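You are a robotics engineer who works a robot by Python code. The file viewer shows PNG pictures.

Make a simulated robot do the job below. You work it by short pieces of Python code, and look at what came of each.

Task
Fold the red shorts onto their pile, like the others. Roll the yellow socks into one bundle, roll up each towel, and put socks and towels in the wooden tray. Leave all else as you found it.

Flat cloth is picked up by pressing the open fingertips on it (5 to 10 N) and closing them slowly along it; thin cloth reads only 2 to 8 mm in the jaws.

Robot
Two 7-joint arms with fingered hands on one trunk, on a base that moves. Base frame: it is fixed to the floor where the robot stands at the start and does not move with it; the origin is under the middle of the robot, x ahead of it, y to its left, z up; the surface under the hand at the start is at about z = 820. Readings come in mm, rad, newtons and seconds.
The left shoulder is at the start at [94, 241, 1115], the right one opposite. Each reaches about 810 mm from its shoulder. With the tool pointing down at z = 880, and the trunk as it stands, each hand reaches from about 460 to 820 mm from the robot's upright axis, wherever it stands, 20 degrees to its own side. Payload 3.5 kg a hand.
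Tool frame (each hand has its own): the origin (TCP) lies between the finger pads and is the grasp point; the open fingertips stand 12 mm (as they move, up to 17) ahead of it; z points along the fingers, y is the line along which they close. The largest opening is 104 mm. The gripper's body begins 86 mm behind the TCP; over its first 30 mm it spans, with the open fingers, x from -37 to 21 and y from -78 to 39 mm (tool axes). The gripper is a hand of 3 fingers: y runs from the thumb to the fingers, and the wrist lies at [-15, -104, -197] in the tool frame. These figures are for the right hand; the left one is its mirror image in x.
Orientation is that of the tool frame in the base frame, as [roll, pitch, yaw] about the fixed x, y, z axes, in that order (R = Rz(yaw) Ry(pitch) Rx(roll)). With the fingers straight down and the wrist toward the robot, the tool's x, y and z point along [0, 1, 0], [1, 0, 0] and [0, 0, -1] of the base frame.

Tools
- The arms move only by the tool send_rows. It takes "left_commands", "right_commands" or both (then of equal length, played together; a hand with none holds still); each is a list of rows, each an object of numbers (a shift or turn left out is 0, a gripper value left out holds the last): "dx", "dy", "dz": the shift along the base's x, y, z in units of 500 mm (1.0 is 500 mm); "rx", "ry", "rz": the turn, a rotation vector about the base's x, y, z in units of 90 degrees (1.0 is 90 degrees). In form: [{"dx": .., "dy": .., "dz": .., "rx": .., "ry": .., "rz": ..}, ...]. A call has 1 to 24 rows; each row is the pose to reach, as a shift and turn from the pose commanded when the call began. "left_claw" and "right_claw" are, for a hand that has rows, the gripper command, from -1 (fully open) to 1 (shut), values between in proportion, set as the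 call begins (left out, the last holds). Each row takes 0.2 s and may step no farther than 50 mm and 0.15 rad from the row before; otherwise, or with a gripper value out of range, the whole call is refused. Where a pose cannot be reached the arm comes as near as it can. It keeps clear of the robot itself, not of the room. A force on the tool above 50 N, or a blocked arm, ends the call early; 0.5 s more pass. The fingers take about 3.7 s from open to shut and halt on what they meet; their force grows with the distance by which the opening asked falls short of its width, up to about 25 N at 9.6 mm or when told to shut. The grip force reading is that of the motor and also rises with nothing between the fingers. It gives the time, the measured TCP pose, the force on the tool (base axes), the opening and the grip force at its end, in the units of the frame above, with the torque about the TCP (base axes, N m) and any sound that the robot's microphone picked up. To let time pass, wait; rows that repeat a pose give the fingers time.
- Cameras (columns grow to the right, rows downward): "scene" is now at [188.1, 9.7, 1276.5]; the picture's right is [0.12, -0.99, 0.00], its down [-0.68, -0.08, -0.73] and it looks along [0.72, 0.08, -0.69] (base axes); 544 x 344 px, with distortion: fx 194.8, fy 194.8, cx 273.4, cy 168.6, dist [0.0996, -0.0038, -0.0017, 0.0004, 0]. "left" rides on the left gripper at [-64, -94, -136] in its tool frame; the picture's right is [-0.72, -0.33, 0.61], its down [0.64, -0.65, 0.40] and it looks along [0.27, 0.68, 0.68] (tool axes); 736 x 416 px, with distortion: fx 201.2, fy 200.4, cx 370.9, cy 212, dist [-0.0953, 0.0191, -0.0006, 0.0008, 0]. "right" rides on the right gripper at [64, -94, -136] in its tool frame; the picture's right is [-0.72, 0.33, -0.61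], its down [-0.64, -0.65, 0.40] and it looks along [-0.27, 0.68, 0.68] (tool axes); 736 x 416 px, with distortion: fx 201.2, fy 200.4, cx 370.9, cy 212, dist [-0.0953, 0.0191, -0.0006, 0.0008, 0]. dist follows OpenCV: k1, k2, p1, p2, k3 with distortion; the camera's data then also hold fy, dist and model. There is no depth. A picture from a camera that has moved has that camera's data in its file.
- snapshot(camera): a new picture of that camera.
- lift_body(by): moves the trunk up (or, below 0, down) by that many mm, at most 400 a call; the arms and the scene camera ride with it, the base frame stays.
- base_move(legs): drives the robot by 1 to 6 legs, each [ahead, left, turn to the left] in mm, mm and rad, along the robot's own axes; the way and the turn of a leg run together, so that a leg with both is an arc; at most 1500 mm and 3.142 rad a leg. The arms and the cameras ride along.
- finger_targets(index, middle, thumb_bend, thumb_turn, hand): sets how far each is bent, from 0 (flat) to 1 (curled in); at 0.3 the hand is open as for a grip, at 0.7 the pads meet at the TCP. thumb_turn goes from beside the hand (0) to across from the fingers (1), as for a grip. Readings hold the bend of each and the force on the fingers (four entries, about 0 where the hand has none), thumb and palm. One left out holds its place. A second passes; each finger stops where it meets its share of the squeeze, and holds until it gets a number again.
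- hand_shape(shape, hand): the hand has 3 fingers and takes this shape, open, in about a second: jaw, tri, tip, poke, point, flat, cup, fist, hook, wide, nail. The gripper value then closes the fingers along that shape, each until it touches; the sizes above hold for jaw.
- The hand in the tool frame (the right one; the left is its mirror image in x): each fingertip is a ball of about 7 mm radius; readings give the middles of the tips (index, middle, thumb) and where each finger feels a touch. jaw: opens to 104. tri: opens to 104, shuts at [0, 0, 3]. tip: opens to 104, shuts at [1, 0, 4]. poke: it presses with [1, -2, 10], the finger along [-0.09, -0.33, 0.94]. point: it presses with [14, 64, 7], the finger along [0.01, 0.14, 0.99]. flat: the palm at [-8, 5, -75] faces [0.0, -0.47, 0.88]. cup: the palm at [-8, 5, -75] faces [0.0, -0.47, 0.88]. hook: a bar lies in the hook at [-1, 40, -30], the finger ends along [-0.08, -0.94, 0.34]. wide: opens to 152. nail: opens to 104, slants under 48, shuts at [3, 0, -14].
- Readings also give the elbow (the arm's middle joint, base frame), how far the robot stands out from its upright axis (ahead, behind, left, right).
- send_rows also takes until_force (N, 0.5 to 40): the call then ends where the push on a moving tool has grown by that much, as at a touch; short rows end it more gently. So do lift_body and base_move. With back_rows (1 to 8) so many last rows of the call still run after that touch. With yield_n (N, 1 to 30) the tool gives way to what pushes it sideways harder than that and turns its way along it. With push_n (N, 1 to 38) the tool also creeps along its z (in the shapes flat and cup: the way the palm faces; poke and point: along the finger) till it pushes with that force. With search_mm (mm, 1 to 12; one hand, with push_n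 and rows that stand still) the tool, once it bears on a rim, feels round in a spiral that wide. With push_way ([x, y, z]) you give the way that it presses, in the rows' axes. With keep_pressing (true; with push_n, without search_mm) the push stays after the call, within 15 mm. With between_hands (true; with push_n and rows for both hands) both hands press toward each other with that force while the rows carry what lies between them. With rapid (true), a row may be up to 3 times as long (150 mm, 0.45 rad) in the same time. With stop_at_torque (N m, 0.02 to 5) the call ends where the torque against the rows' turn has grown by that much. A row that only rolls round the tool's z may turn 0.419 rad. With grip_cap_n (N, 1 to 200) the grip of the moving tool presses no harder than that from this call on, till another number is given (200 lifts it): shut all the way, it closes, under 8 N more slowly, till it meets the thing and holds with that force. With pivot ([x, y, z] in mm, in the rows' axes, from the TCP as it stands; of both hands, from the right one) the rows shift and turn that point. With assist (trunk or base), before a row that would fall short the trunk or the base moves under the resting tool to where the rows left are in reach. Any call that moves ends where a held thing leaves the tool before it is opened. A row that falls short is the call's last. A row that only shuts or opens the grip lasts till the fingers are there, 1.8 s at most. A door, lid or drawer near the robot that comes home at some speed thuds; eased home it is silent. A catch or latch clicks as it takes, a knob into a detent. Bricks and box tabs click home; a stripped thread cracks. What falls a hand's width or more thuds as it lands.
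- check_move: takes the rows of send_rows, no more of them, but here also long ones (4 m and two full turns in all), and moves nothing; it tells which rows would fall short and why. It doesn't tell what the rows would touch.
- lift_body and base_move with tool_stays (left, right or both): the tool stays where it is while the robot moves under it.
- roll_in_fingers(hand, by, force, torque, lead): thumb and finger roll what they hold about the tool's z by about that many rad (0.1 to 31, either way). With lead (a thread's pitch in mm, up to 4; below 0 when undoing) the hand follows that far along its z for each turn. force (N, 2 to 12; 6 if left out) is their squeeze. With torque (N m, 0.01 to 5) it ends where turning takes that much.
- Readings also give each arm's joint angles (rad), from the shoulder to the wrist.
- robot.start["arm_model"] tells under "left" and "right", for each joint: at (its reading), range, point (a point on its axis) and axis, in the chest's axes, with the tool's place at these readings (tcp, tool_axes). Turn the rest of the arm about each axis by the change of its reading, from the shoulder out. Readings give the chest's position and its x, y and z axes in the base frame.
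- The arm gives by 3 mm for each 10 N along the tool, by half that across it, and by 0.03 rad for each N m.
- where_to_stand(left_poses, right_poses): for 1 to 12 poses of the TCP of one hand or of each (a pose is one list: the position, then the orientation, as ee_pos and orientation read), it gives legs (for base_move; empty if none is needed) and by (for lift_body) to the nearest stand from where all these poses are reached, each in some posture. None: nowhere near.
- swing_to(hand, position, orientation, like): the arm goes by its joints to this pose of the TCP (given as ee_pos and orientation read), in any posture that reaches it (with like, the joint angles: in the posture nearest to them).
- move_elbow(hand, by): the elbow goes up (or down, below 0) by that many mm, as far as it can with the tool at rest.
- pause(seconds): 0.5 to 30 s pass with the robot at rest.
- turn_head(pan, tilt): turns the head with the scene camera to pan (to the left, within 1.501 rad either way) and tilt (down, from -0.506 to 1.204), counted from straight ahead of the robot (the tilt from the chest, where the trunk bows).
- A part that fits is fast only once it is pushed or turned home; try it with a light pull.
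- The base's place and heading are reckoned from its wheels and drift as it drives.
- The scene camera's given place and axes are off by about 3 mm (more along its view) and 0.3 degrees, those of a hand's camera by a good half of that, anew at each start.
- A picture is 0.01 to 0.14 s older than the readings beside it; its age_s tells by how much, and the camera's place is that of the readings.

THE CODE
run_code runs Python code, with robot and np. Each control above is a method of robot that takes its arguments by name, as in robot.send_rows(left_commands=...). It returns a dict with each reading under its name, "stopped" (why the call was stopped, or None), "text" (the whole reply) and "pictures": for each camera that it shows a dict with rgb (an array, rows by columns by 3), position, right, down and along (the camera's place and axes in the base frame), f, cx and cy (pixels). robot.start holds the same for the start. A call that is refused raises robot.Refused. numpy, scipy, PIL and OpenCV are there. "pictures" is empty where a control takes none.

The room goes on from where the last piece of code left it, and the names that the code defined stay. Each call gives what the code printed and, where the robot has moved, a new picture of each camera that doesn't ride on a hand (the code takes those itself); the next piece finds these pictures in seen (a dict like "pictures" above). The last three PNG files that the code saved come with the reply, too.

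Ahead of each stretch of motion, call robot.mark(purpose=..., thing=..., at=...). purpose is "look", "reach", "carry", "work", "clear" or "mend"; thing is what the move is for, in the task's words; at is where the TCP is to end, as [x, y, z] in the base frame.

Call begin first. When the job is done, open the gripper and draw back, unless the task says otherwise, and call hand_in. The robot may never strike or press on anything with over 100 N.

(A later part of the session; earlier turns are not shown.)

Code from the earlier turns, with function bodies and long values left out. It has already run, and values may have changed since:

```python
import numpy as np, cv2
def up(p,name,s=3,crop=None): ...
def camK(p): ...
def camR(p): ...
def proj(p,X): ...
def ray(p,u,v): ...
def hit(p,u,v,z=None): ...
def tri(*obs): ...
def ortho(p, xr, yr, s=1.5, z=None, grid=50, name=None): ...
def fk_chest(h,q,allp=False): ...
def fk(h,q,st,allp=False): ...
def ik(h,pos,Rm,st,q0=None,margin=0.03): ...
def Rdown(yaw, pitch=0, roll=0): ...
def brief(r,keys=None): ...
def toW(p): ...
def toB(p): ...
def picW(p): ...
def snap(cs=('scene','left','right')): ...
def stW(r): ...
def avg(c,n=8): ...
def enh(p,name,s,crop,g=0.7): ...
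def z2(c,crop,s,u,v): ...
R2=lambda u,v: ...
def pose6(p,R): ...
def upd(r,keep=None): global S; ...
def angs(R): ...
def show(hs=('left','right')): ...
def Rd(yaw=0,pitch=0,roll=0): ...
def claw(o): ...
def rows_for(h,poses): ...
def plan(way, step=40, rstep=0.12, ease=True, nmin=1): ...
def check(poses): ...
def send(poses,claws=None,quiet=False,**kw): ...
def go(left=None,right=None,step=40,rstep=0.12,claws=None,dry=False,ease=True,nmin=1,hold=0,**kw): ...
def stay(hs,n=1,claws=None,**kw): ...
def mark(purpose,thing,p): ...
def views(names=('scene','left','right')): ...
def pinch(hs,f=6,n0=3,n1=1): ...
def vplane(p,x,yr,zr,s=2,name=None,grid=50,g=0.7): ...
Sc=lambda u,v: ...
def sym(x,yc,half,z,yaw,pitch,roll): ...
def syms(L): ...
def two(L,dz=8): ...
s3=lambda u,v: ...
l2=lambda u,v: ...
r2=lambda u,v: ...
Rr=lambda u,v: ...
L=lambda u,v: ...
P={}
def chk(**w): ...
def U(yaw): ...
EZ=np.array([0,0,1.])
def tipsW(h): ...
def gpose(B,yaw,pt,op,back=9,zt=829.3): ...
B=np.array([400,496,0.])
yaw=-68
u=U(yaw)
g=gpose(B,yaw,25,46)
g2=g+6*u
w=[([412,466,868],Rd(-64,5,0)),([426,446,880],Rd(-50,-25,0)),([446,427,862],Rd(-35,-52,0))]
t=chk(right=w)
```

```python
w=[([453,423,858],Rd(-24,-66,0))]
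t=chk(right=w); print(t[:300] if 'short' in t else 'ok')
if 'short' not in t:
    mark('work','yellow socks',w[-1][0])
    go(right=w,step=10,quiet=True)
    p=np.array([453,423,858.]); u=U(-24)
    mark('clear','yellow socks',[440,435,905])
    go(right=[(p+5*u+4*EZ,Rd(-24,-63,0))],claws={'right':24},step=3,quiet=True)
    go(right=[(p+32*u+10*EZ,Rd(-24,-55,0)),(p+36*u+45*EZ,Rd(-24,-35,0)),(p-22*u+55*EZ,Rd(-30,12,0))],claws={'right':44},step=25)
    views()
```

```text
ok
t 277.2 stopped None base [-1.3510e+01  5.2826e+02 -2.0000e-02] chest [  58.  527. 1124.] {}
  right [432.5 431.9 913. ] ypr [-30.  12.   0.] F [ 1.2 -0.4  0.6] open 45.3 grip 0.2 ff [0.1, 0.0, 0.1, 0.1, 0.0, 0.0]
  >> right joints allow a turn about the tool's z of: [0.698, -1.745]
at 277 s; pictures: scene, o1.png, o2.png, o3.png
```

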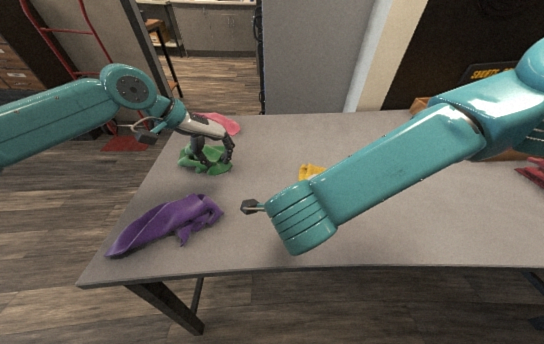

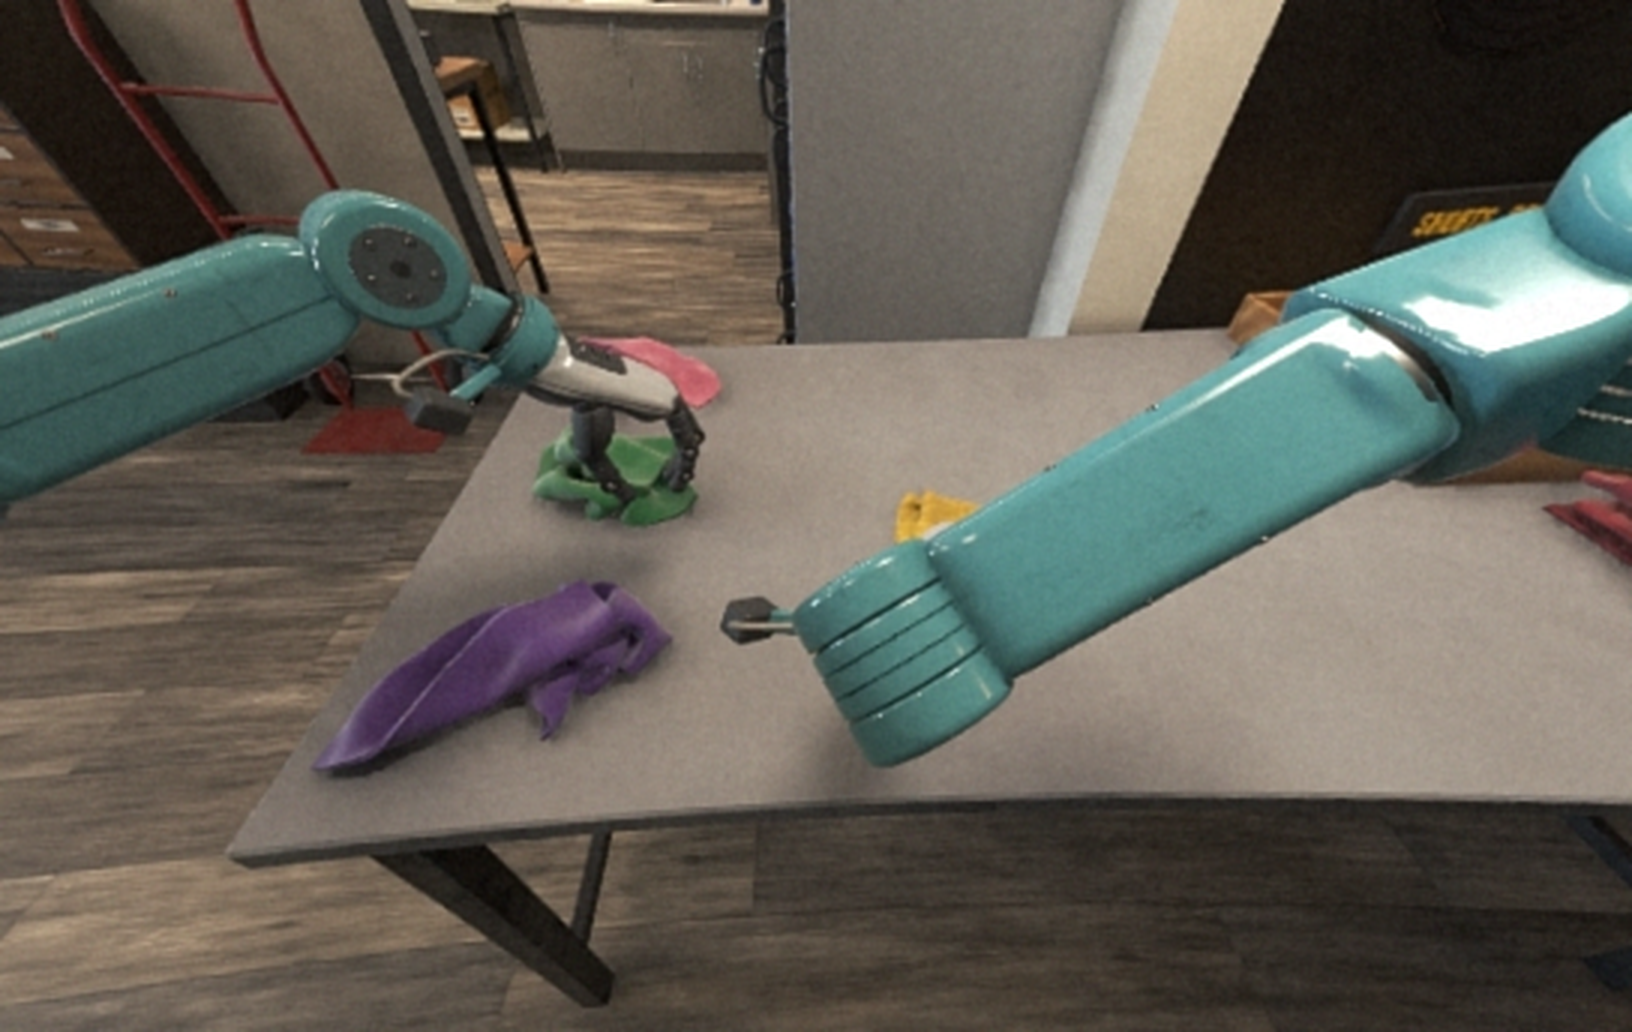

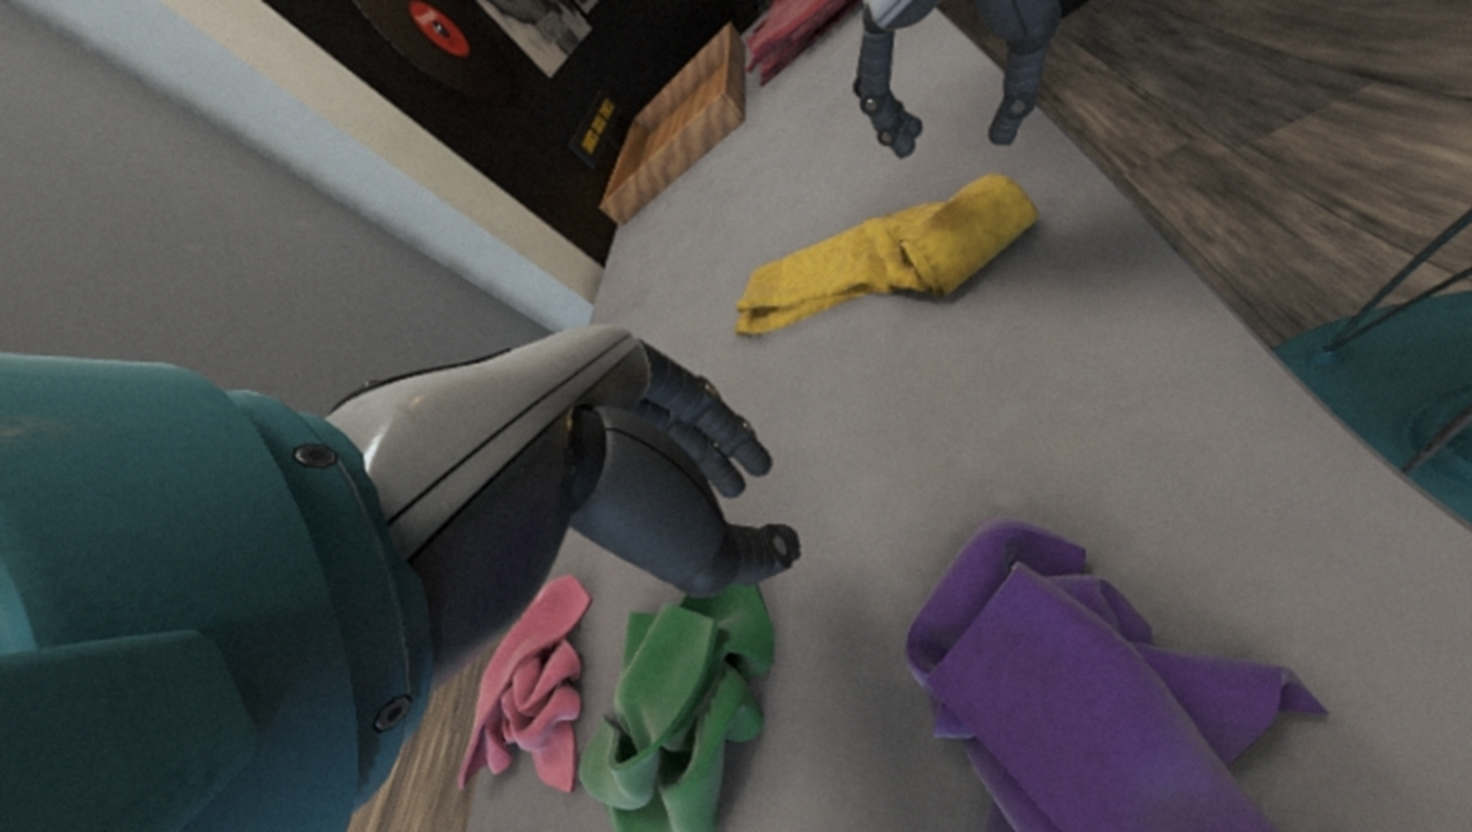

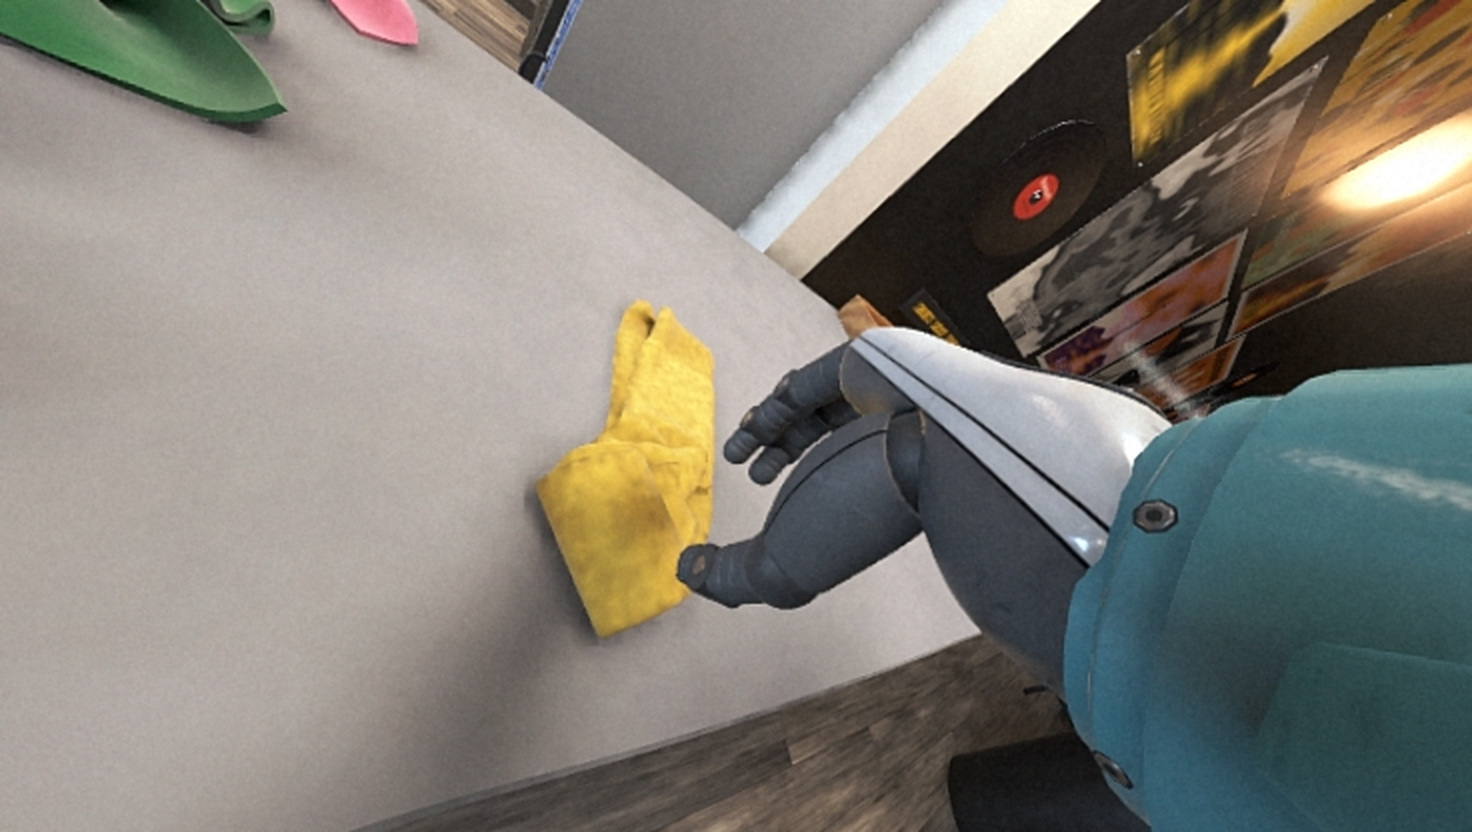

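```python
b=avg('left',4); c_=avg('right',3)
ortho(b,(360,700),(330,560),3.2,z=838,grid=20,name='o1.png')
ortho(c_,(360,700),(330,560),3.2,z=838,grid=20,name='o2.png')
enh(b,'o3.png',9,(400,70,540,170),0.7)
```

```text
left noise 2.140949432134894
right noise 3.120252186106466
at 277 s; pictures: o1.png, o2.png, o3.png
```

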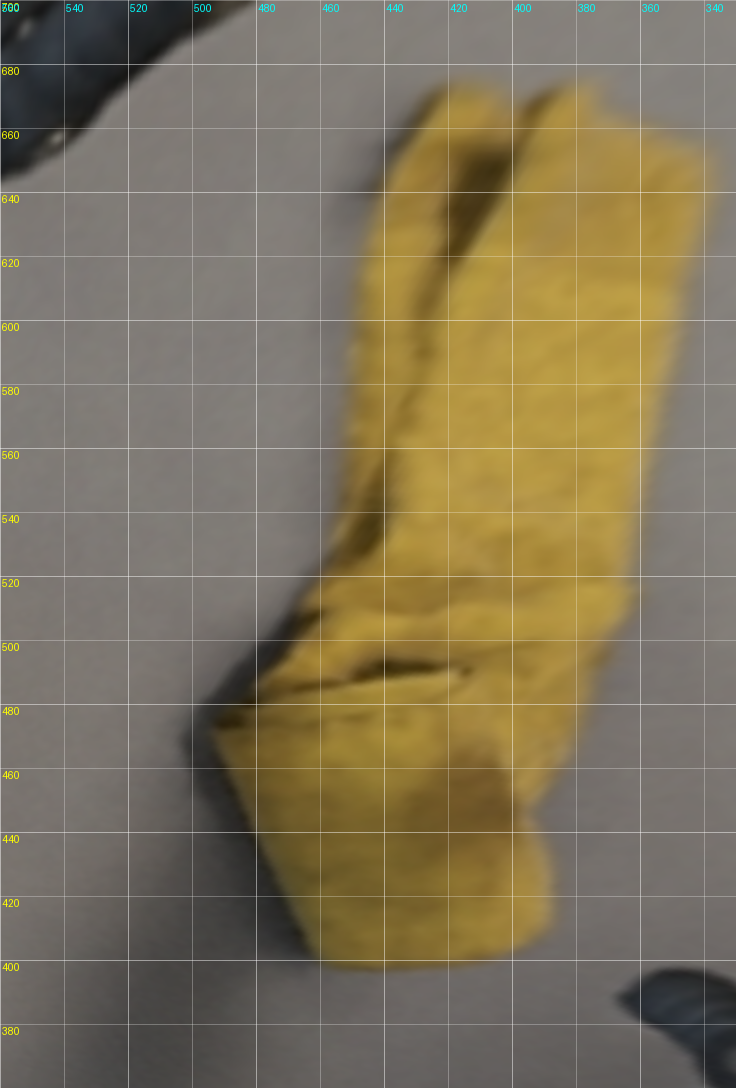

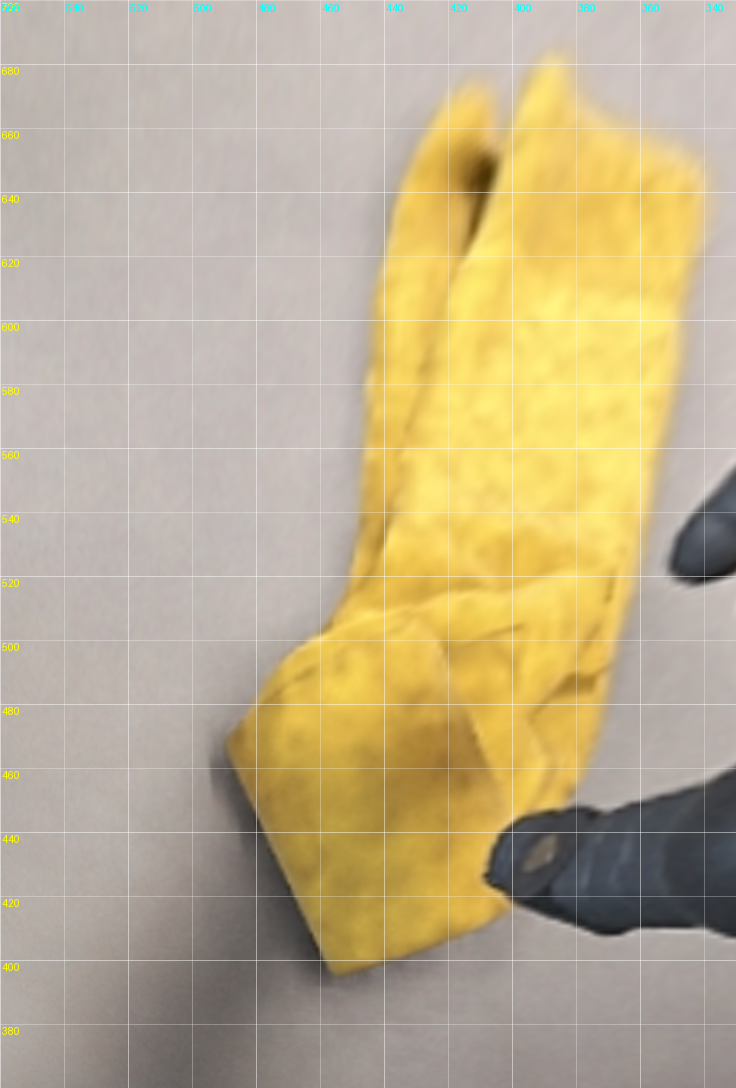

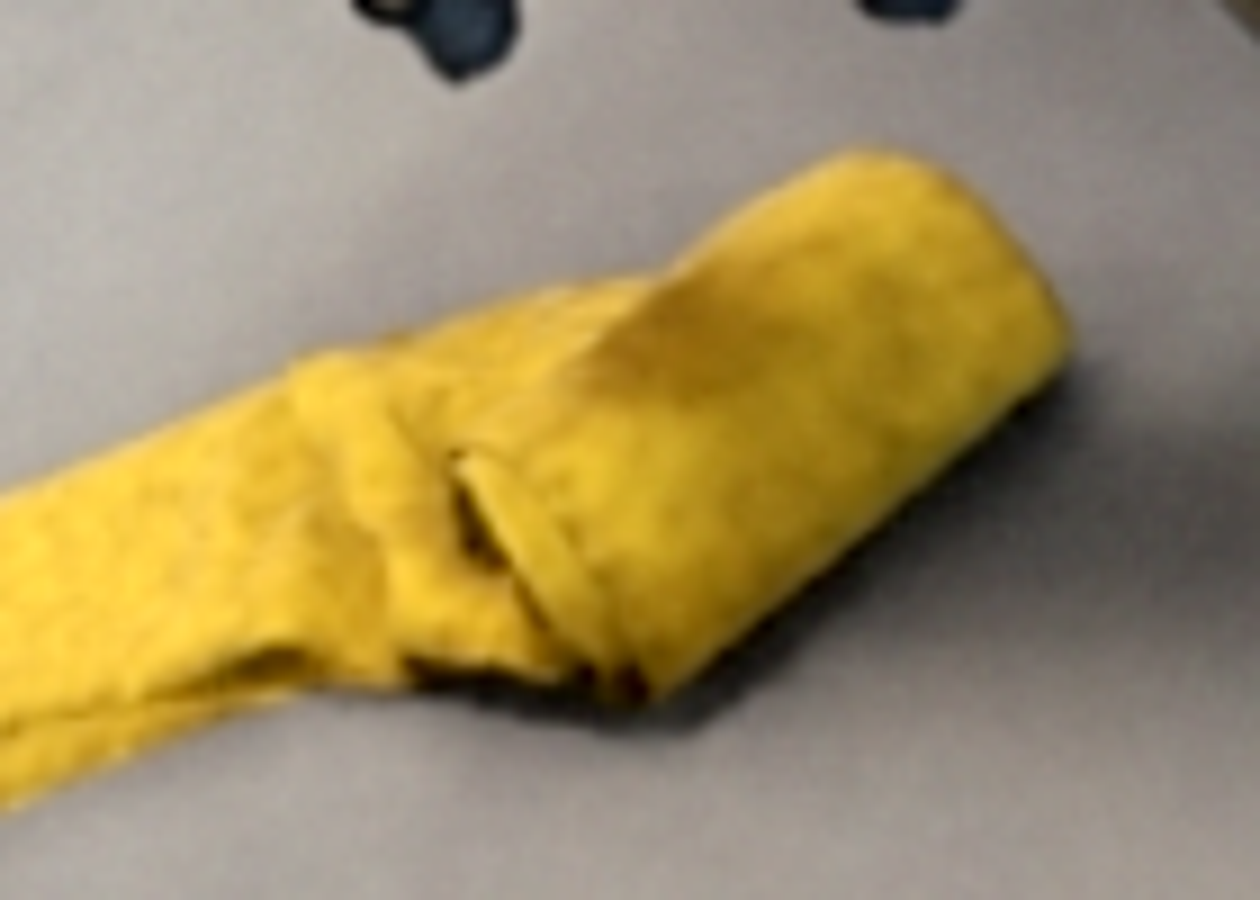

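```python
B=np.array([435,476,0.]); yaw=-58; u=U(yaw)
g=gpose(B,yaw,25,48); print(g)
g2=g+8*u; g2[2]=840.5
w1=[(g-8*u+36*EZ,Rd(yaw,25,0)),(g,None)]
w2=[(g2+6*u+28*EZ,Rd(-54,5,0)),([468,438,882],Rd(-42,-25,0)),([492,426,867],Rd(-28,-52,0))]
t=check(plan({'right':w1+w2},100,0.4)); print(t[:300] if 'short' in t else 'ok')
if 'short' not in t:
    mark('mend','yellow socks',g)
    go(right=w1,claws={'right':49},step=25,quiet=True)
    go(right=[(g2,None)],claws={'right':10},step=1.8,ease=False,hold=2)
    mark('work','yellow socks',w2[-1][0])
    go(right=w2,step=15)
    views()
```

```text
[445.31819306 459.48743937 846.32784911]
ok
t 281.2 stopped None base [-1.3510e+01  5.2826e+02 -2.0000e-02] chest [  58.  527. 1122.] {}
  right [448.5 453.4 841.1] ypr [-58.  25.   0.] F [0.1 0.  3.6] open 11.2 grip 6.4 ff [0.1, 0.1, 0.0, 0.0, 0.1, 0.1]
  >> right joints allow a turn about the tool's z of: [0.175, -2.269]
t 284.6 stopped None base [-1.3510e+01  5.2826e+02 -2.0000e-02] chest [  59.  527. 1122.] {}
  right [491.1 426.3 866.8] ypr [-28. -52.   0.] F [ 0.8 -0.9 -0.4] open 6.8 grip 0.1 ff [0.1, 0.1, 0.0, 0.0, 0.0, 0.0]
  >> right joints allow a turn about the tool's z of: [0.873, -2.094]
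at 285 s; pictures: scene, o1.png, o2.png, o3.png
```

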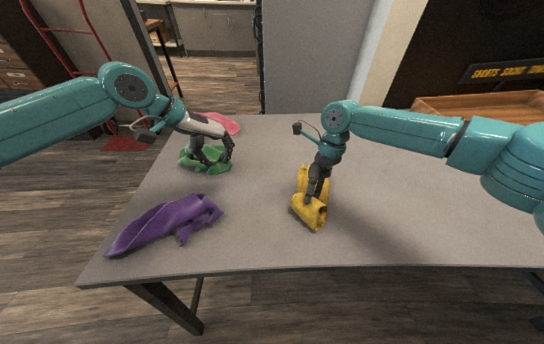

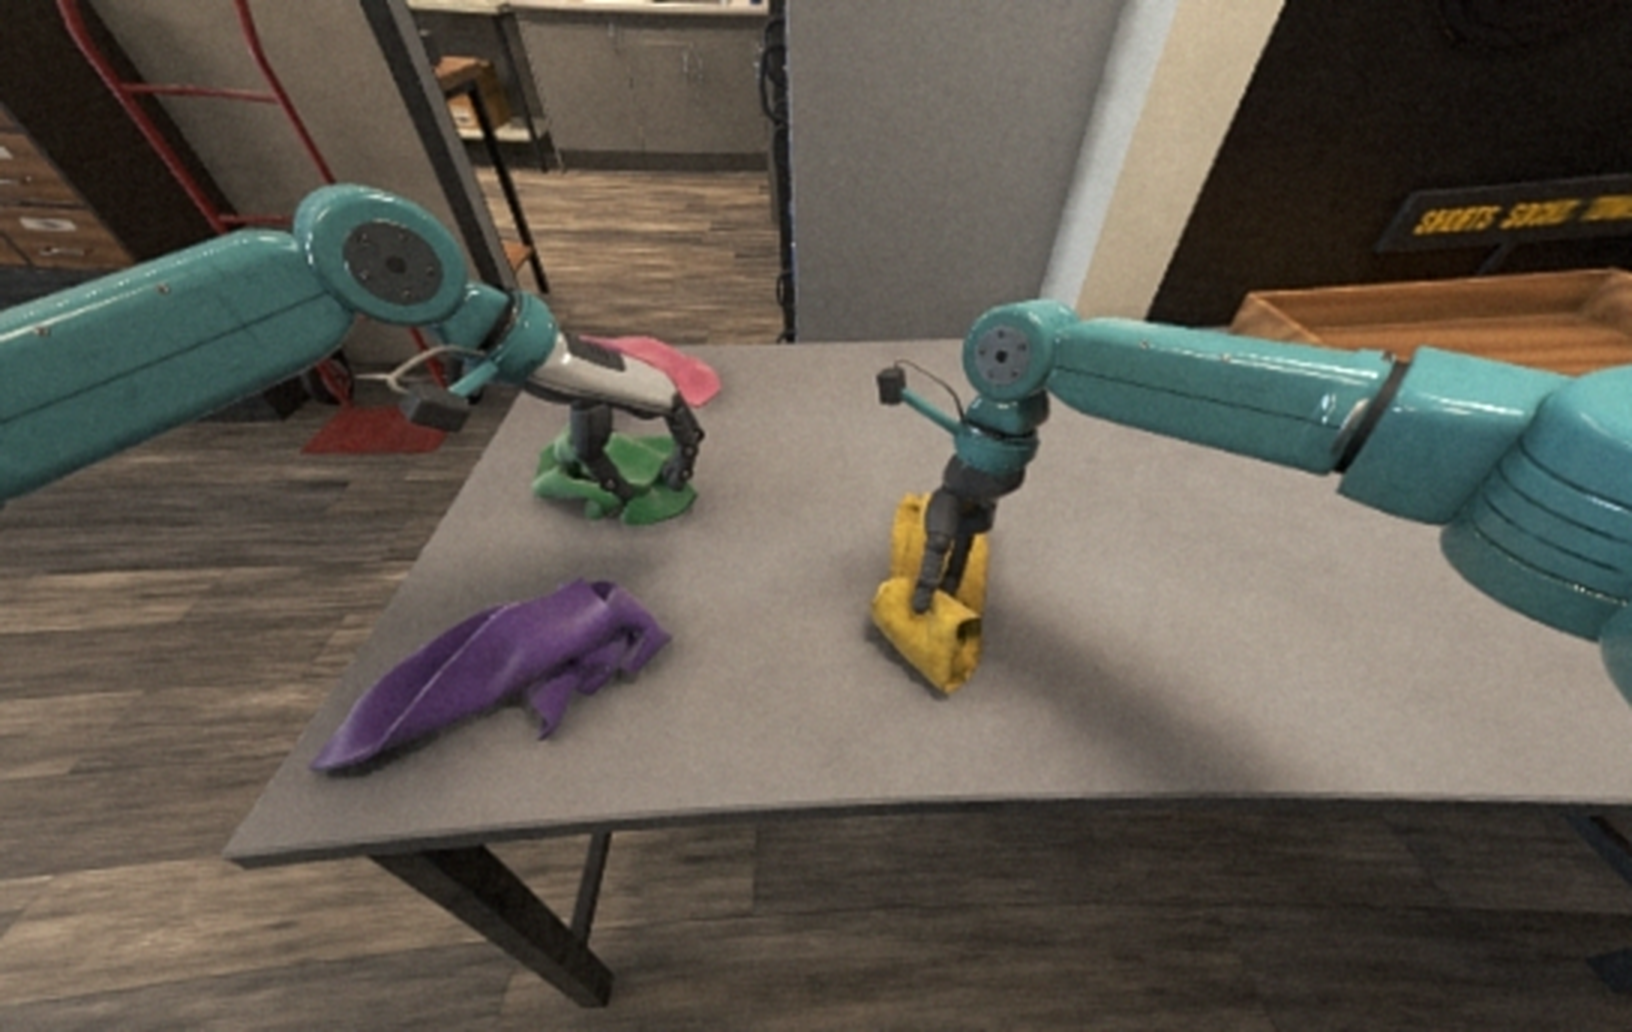

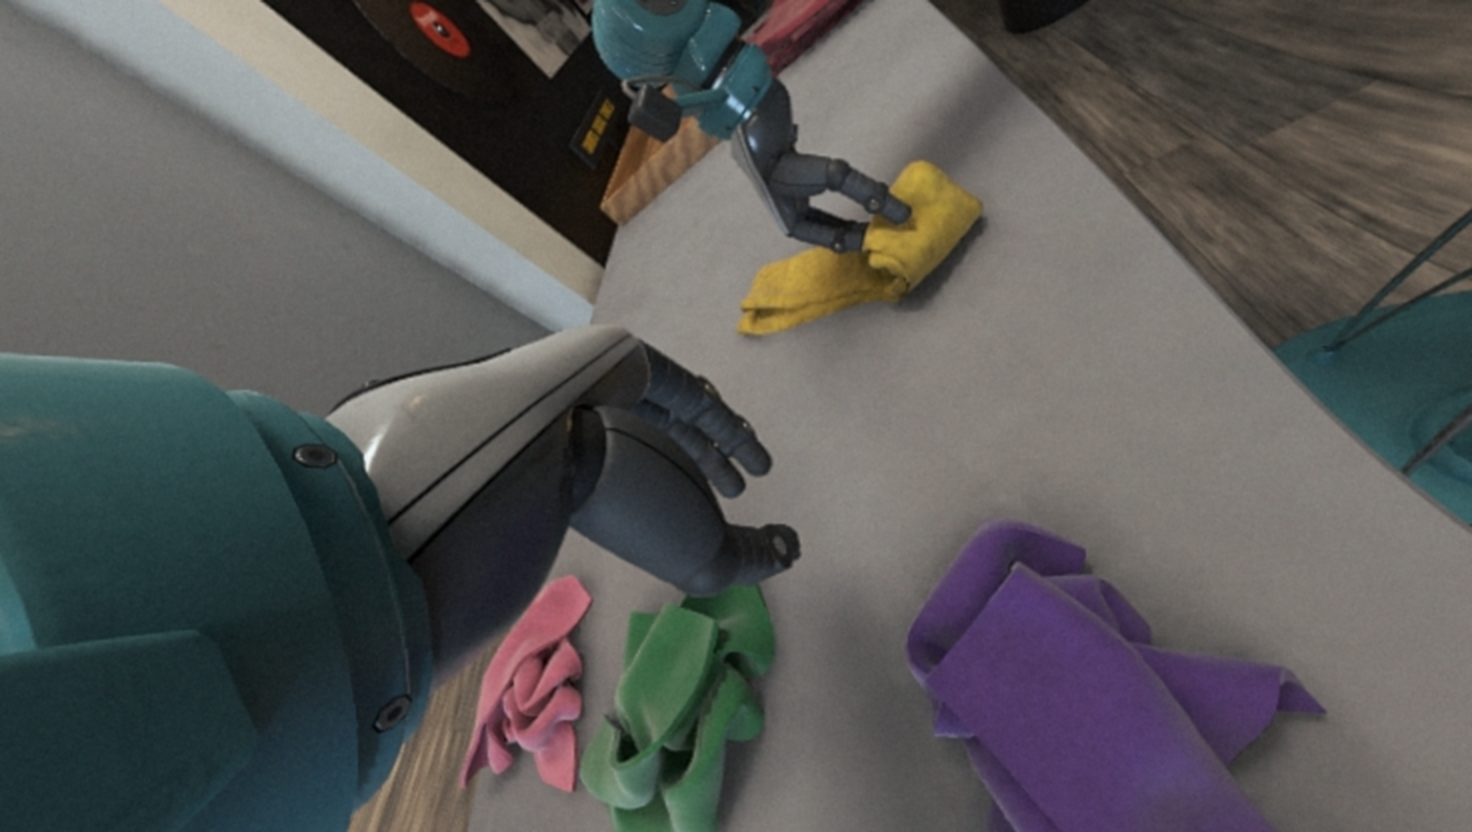

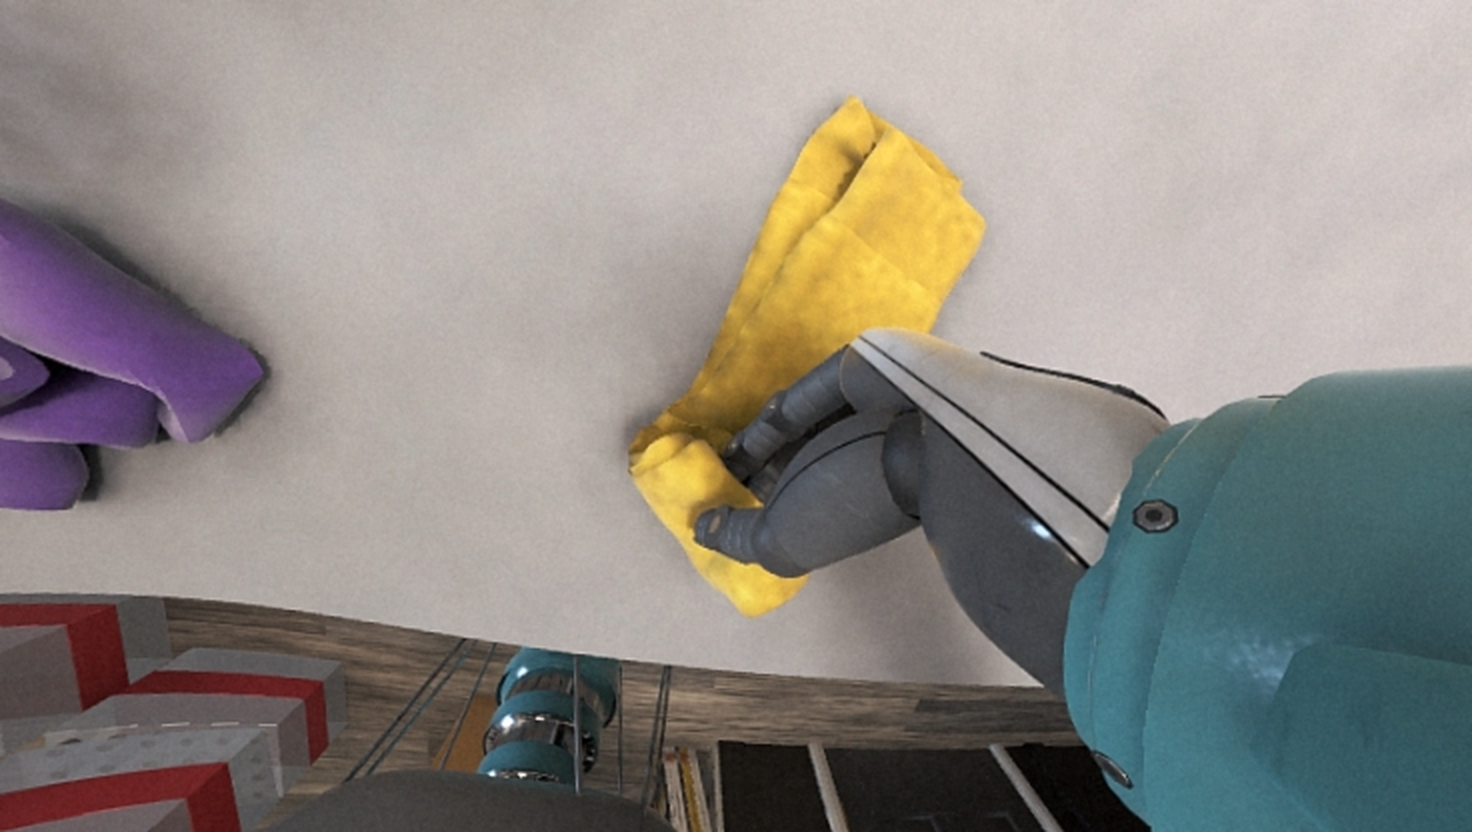

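```python
w=[([519,417,862],Rd(-18,-52,0))]
t=chk(right=w); print(t[:300] if 'short' in t else 'ok')
if 'short' not in t:
    mark('work','yellow socks',w[-1][0])
    go(right=w,step=10)
    a=avg('scene',5); b=avg('left',4)
    enh(a,'o1.png',12,(275,160,355,245),0.8)
    enh(b,'o2.png',10,(390,70,510,175),0.7)
    snap(); up(P['right'],'o3.png',2)
```

```text
ok
t 285.6 stopped None base [-1.3510e+01  5.2826e+02 -2.0000e-02] chest [  59.  527. 1122.] {}
  right [518.1 417.2 862. ] ypr [-18. -52.  -0.] F [-0.1 -0.7  0.2] open 6.8 grip 0.7 ff [0.0, 0.0, 0.1, 0.0, 0.0, 0.0]
  >> right joints allow a turn about the tool's z of: [0.698, -1.396]
scene noise 2.444892128362973
left noise 7.228132403149387
at 286 s; pictures: scene, o1.png, o2.png, o3.png
```

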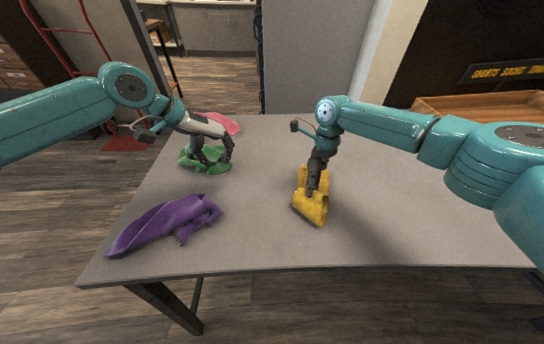

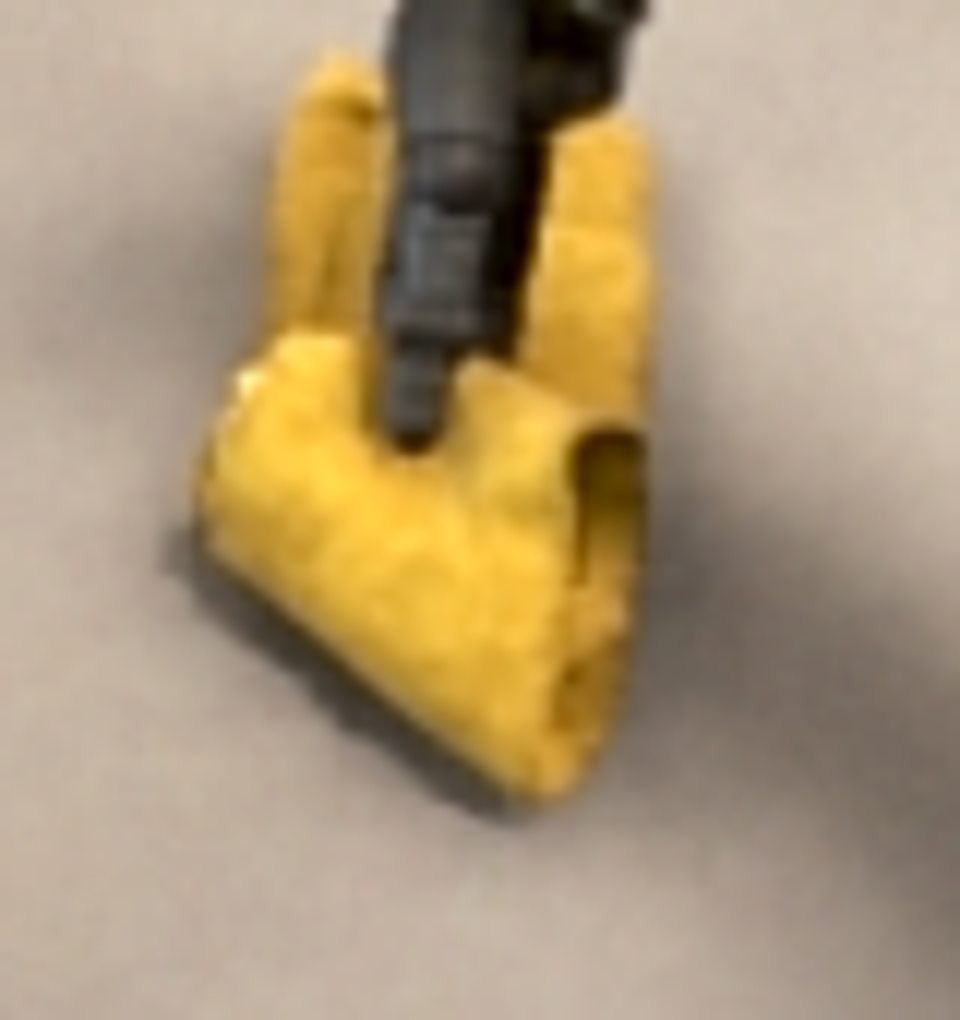

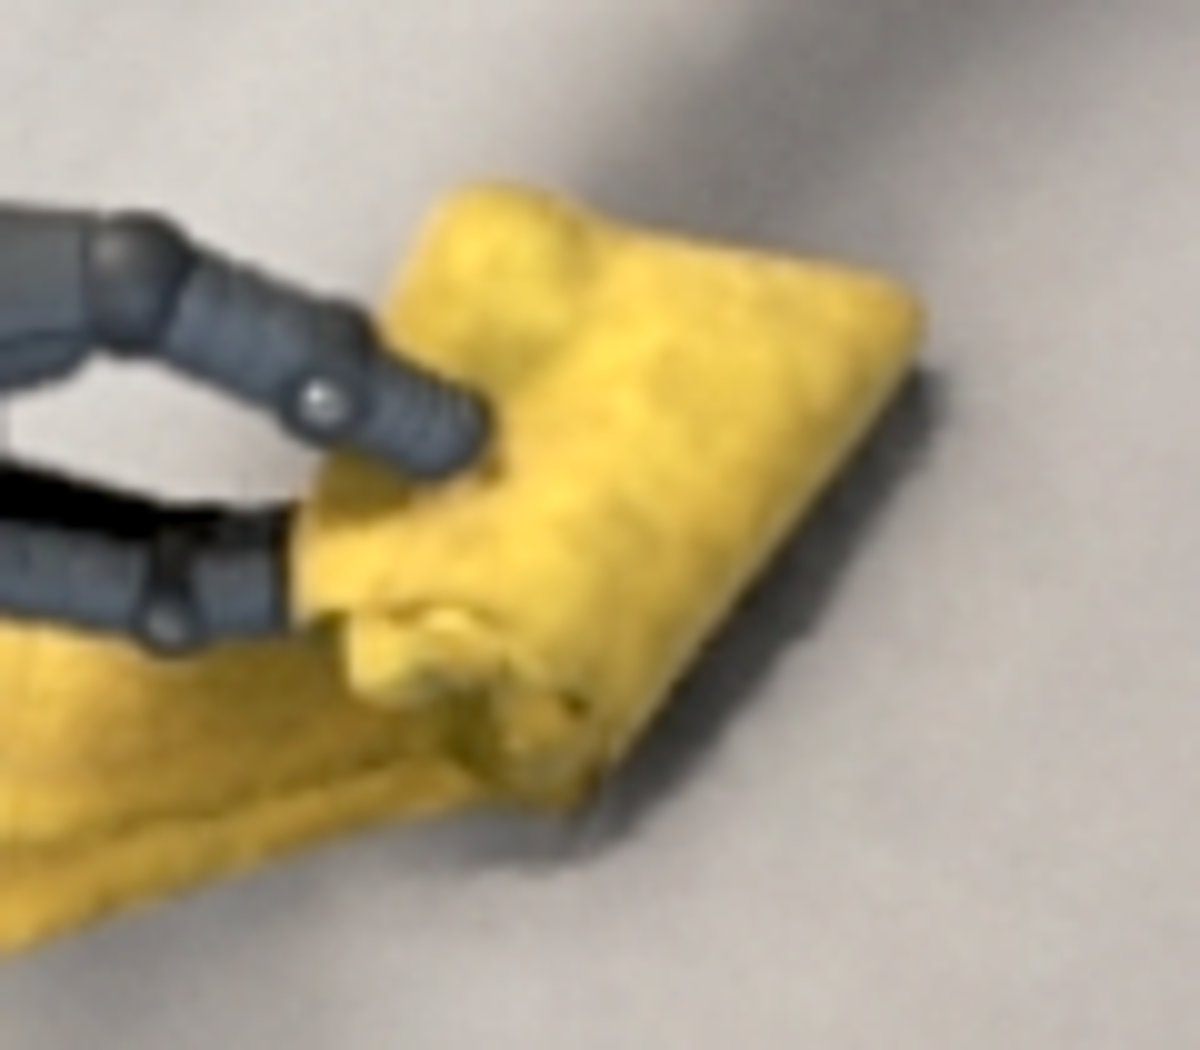

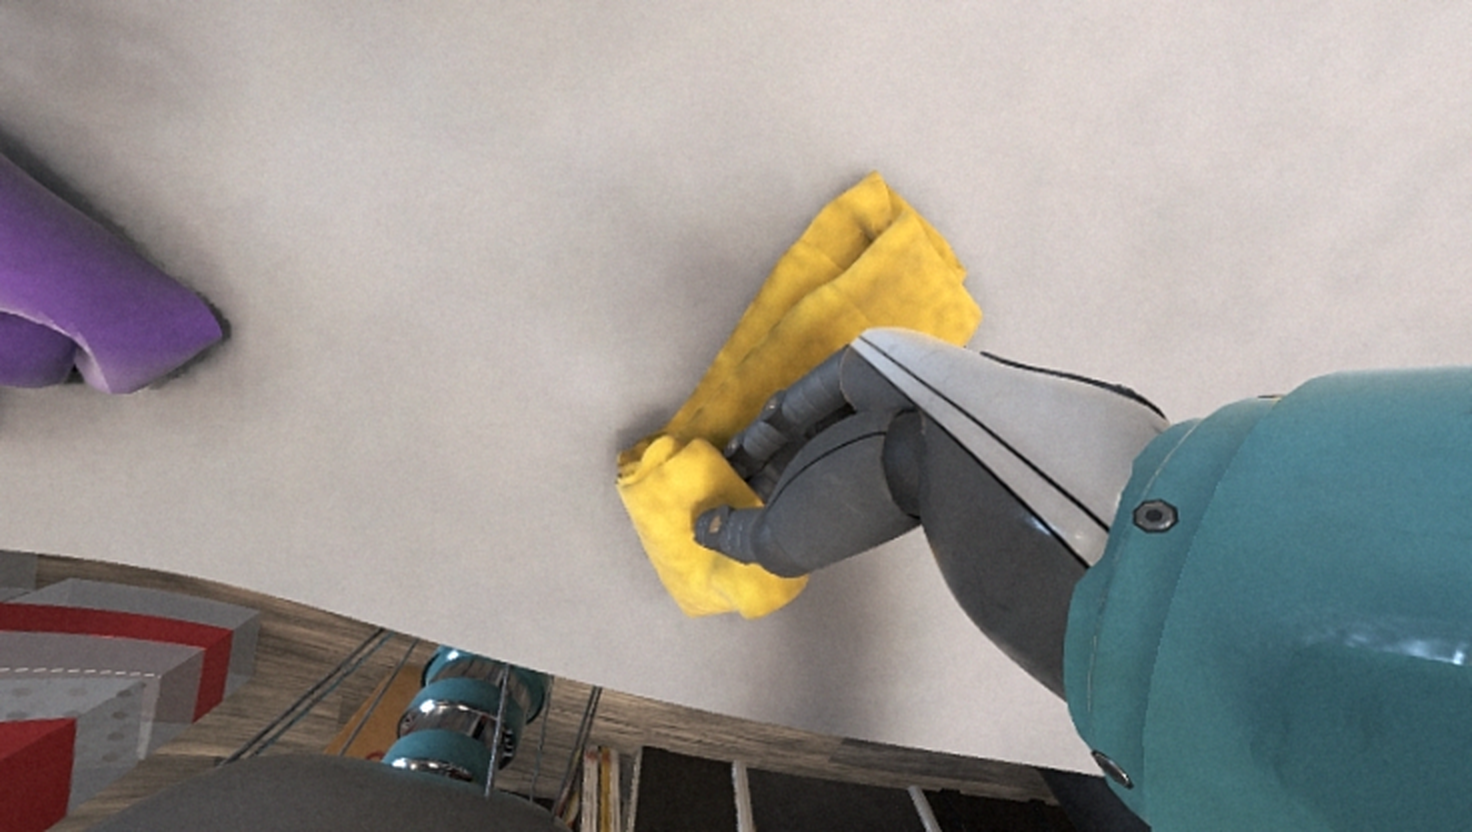

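```python
p=np.array([519,417,862.]); u=U(-18); d=0.79*u+0.62*EZ
mark('clear','yellow socks',[490,430,915])
go(right=[(p+4*d+3*EZ,None)],claws={'right':19},step=3,quiet=True)
go(right=[(p+32*d+5*EZ,Rd(-18,-48,0)),(p+30*u+55*EZ,Rd(-20,-28,0)),([490,430,918],Rd(-28,12,0))],claws={'right':36},step=20)
b=avg('left',4); c_=avg('right',3)
ortho(b,(400,700),(330,540),3.4,z=838,grid=20,name='o1.png')
ortho(c_,(400,700),(330,540),3.4,z=838,grid=20,name='o2.png')
enh(b,'o3.png',10,(390,70,510,175),0.7)
```

```text
t 290.0 stopped None base [-1.3510e+01  5.2826e+02 -2.0000e-02] chest [  59.  527. 1122.] {}
  right [489.7 430.  917.5] ypr [-28.  12.   0.] F [ 0.5 -0.3  0.3] open 34.1 grip 0.0 ff [0.0, 0.0, 0.0, 0.1, 0.1, 0.0]
  >> right joints allow a turn about the tool's z of: [1.047, -1.571]
left noise 1.8909472547380155
right noise 3.6123569450250836
at 290 s; pictures: scene, o1.png, o2.png, o3.png
```

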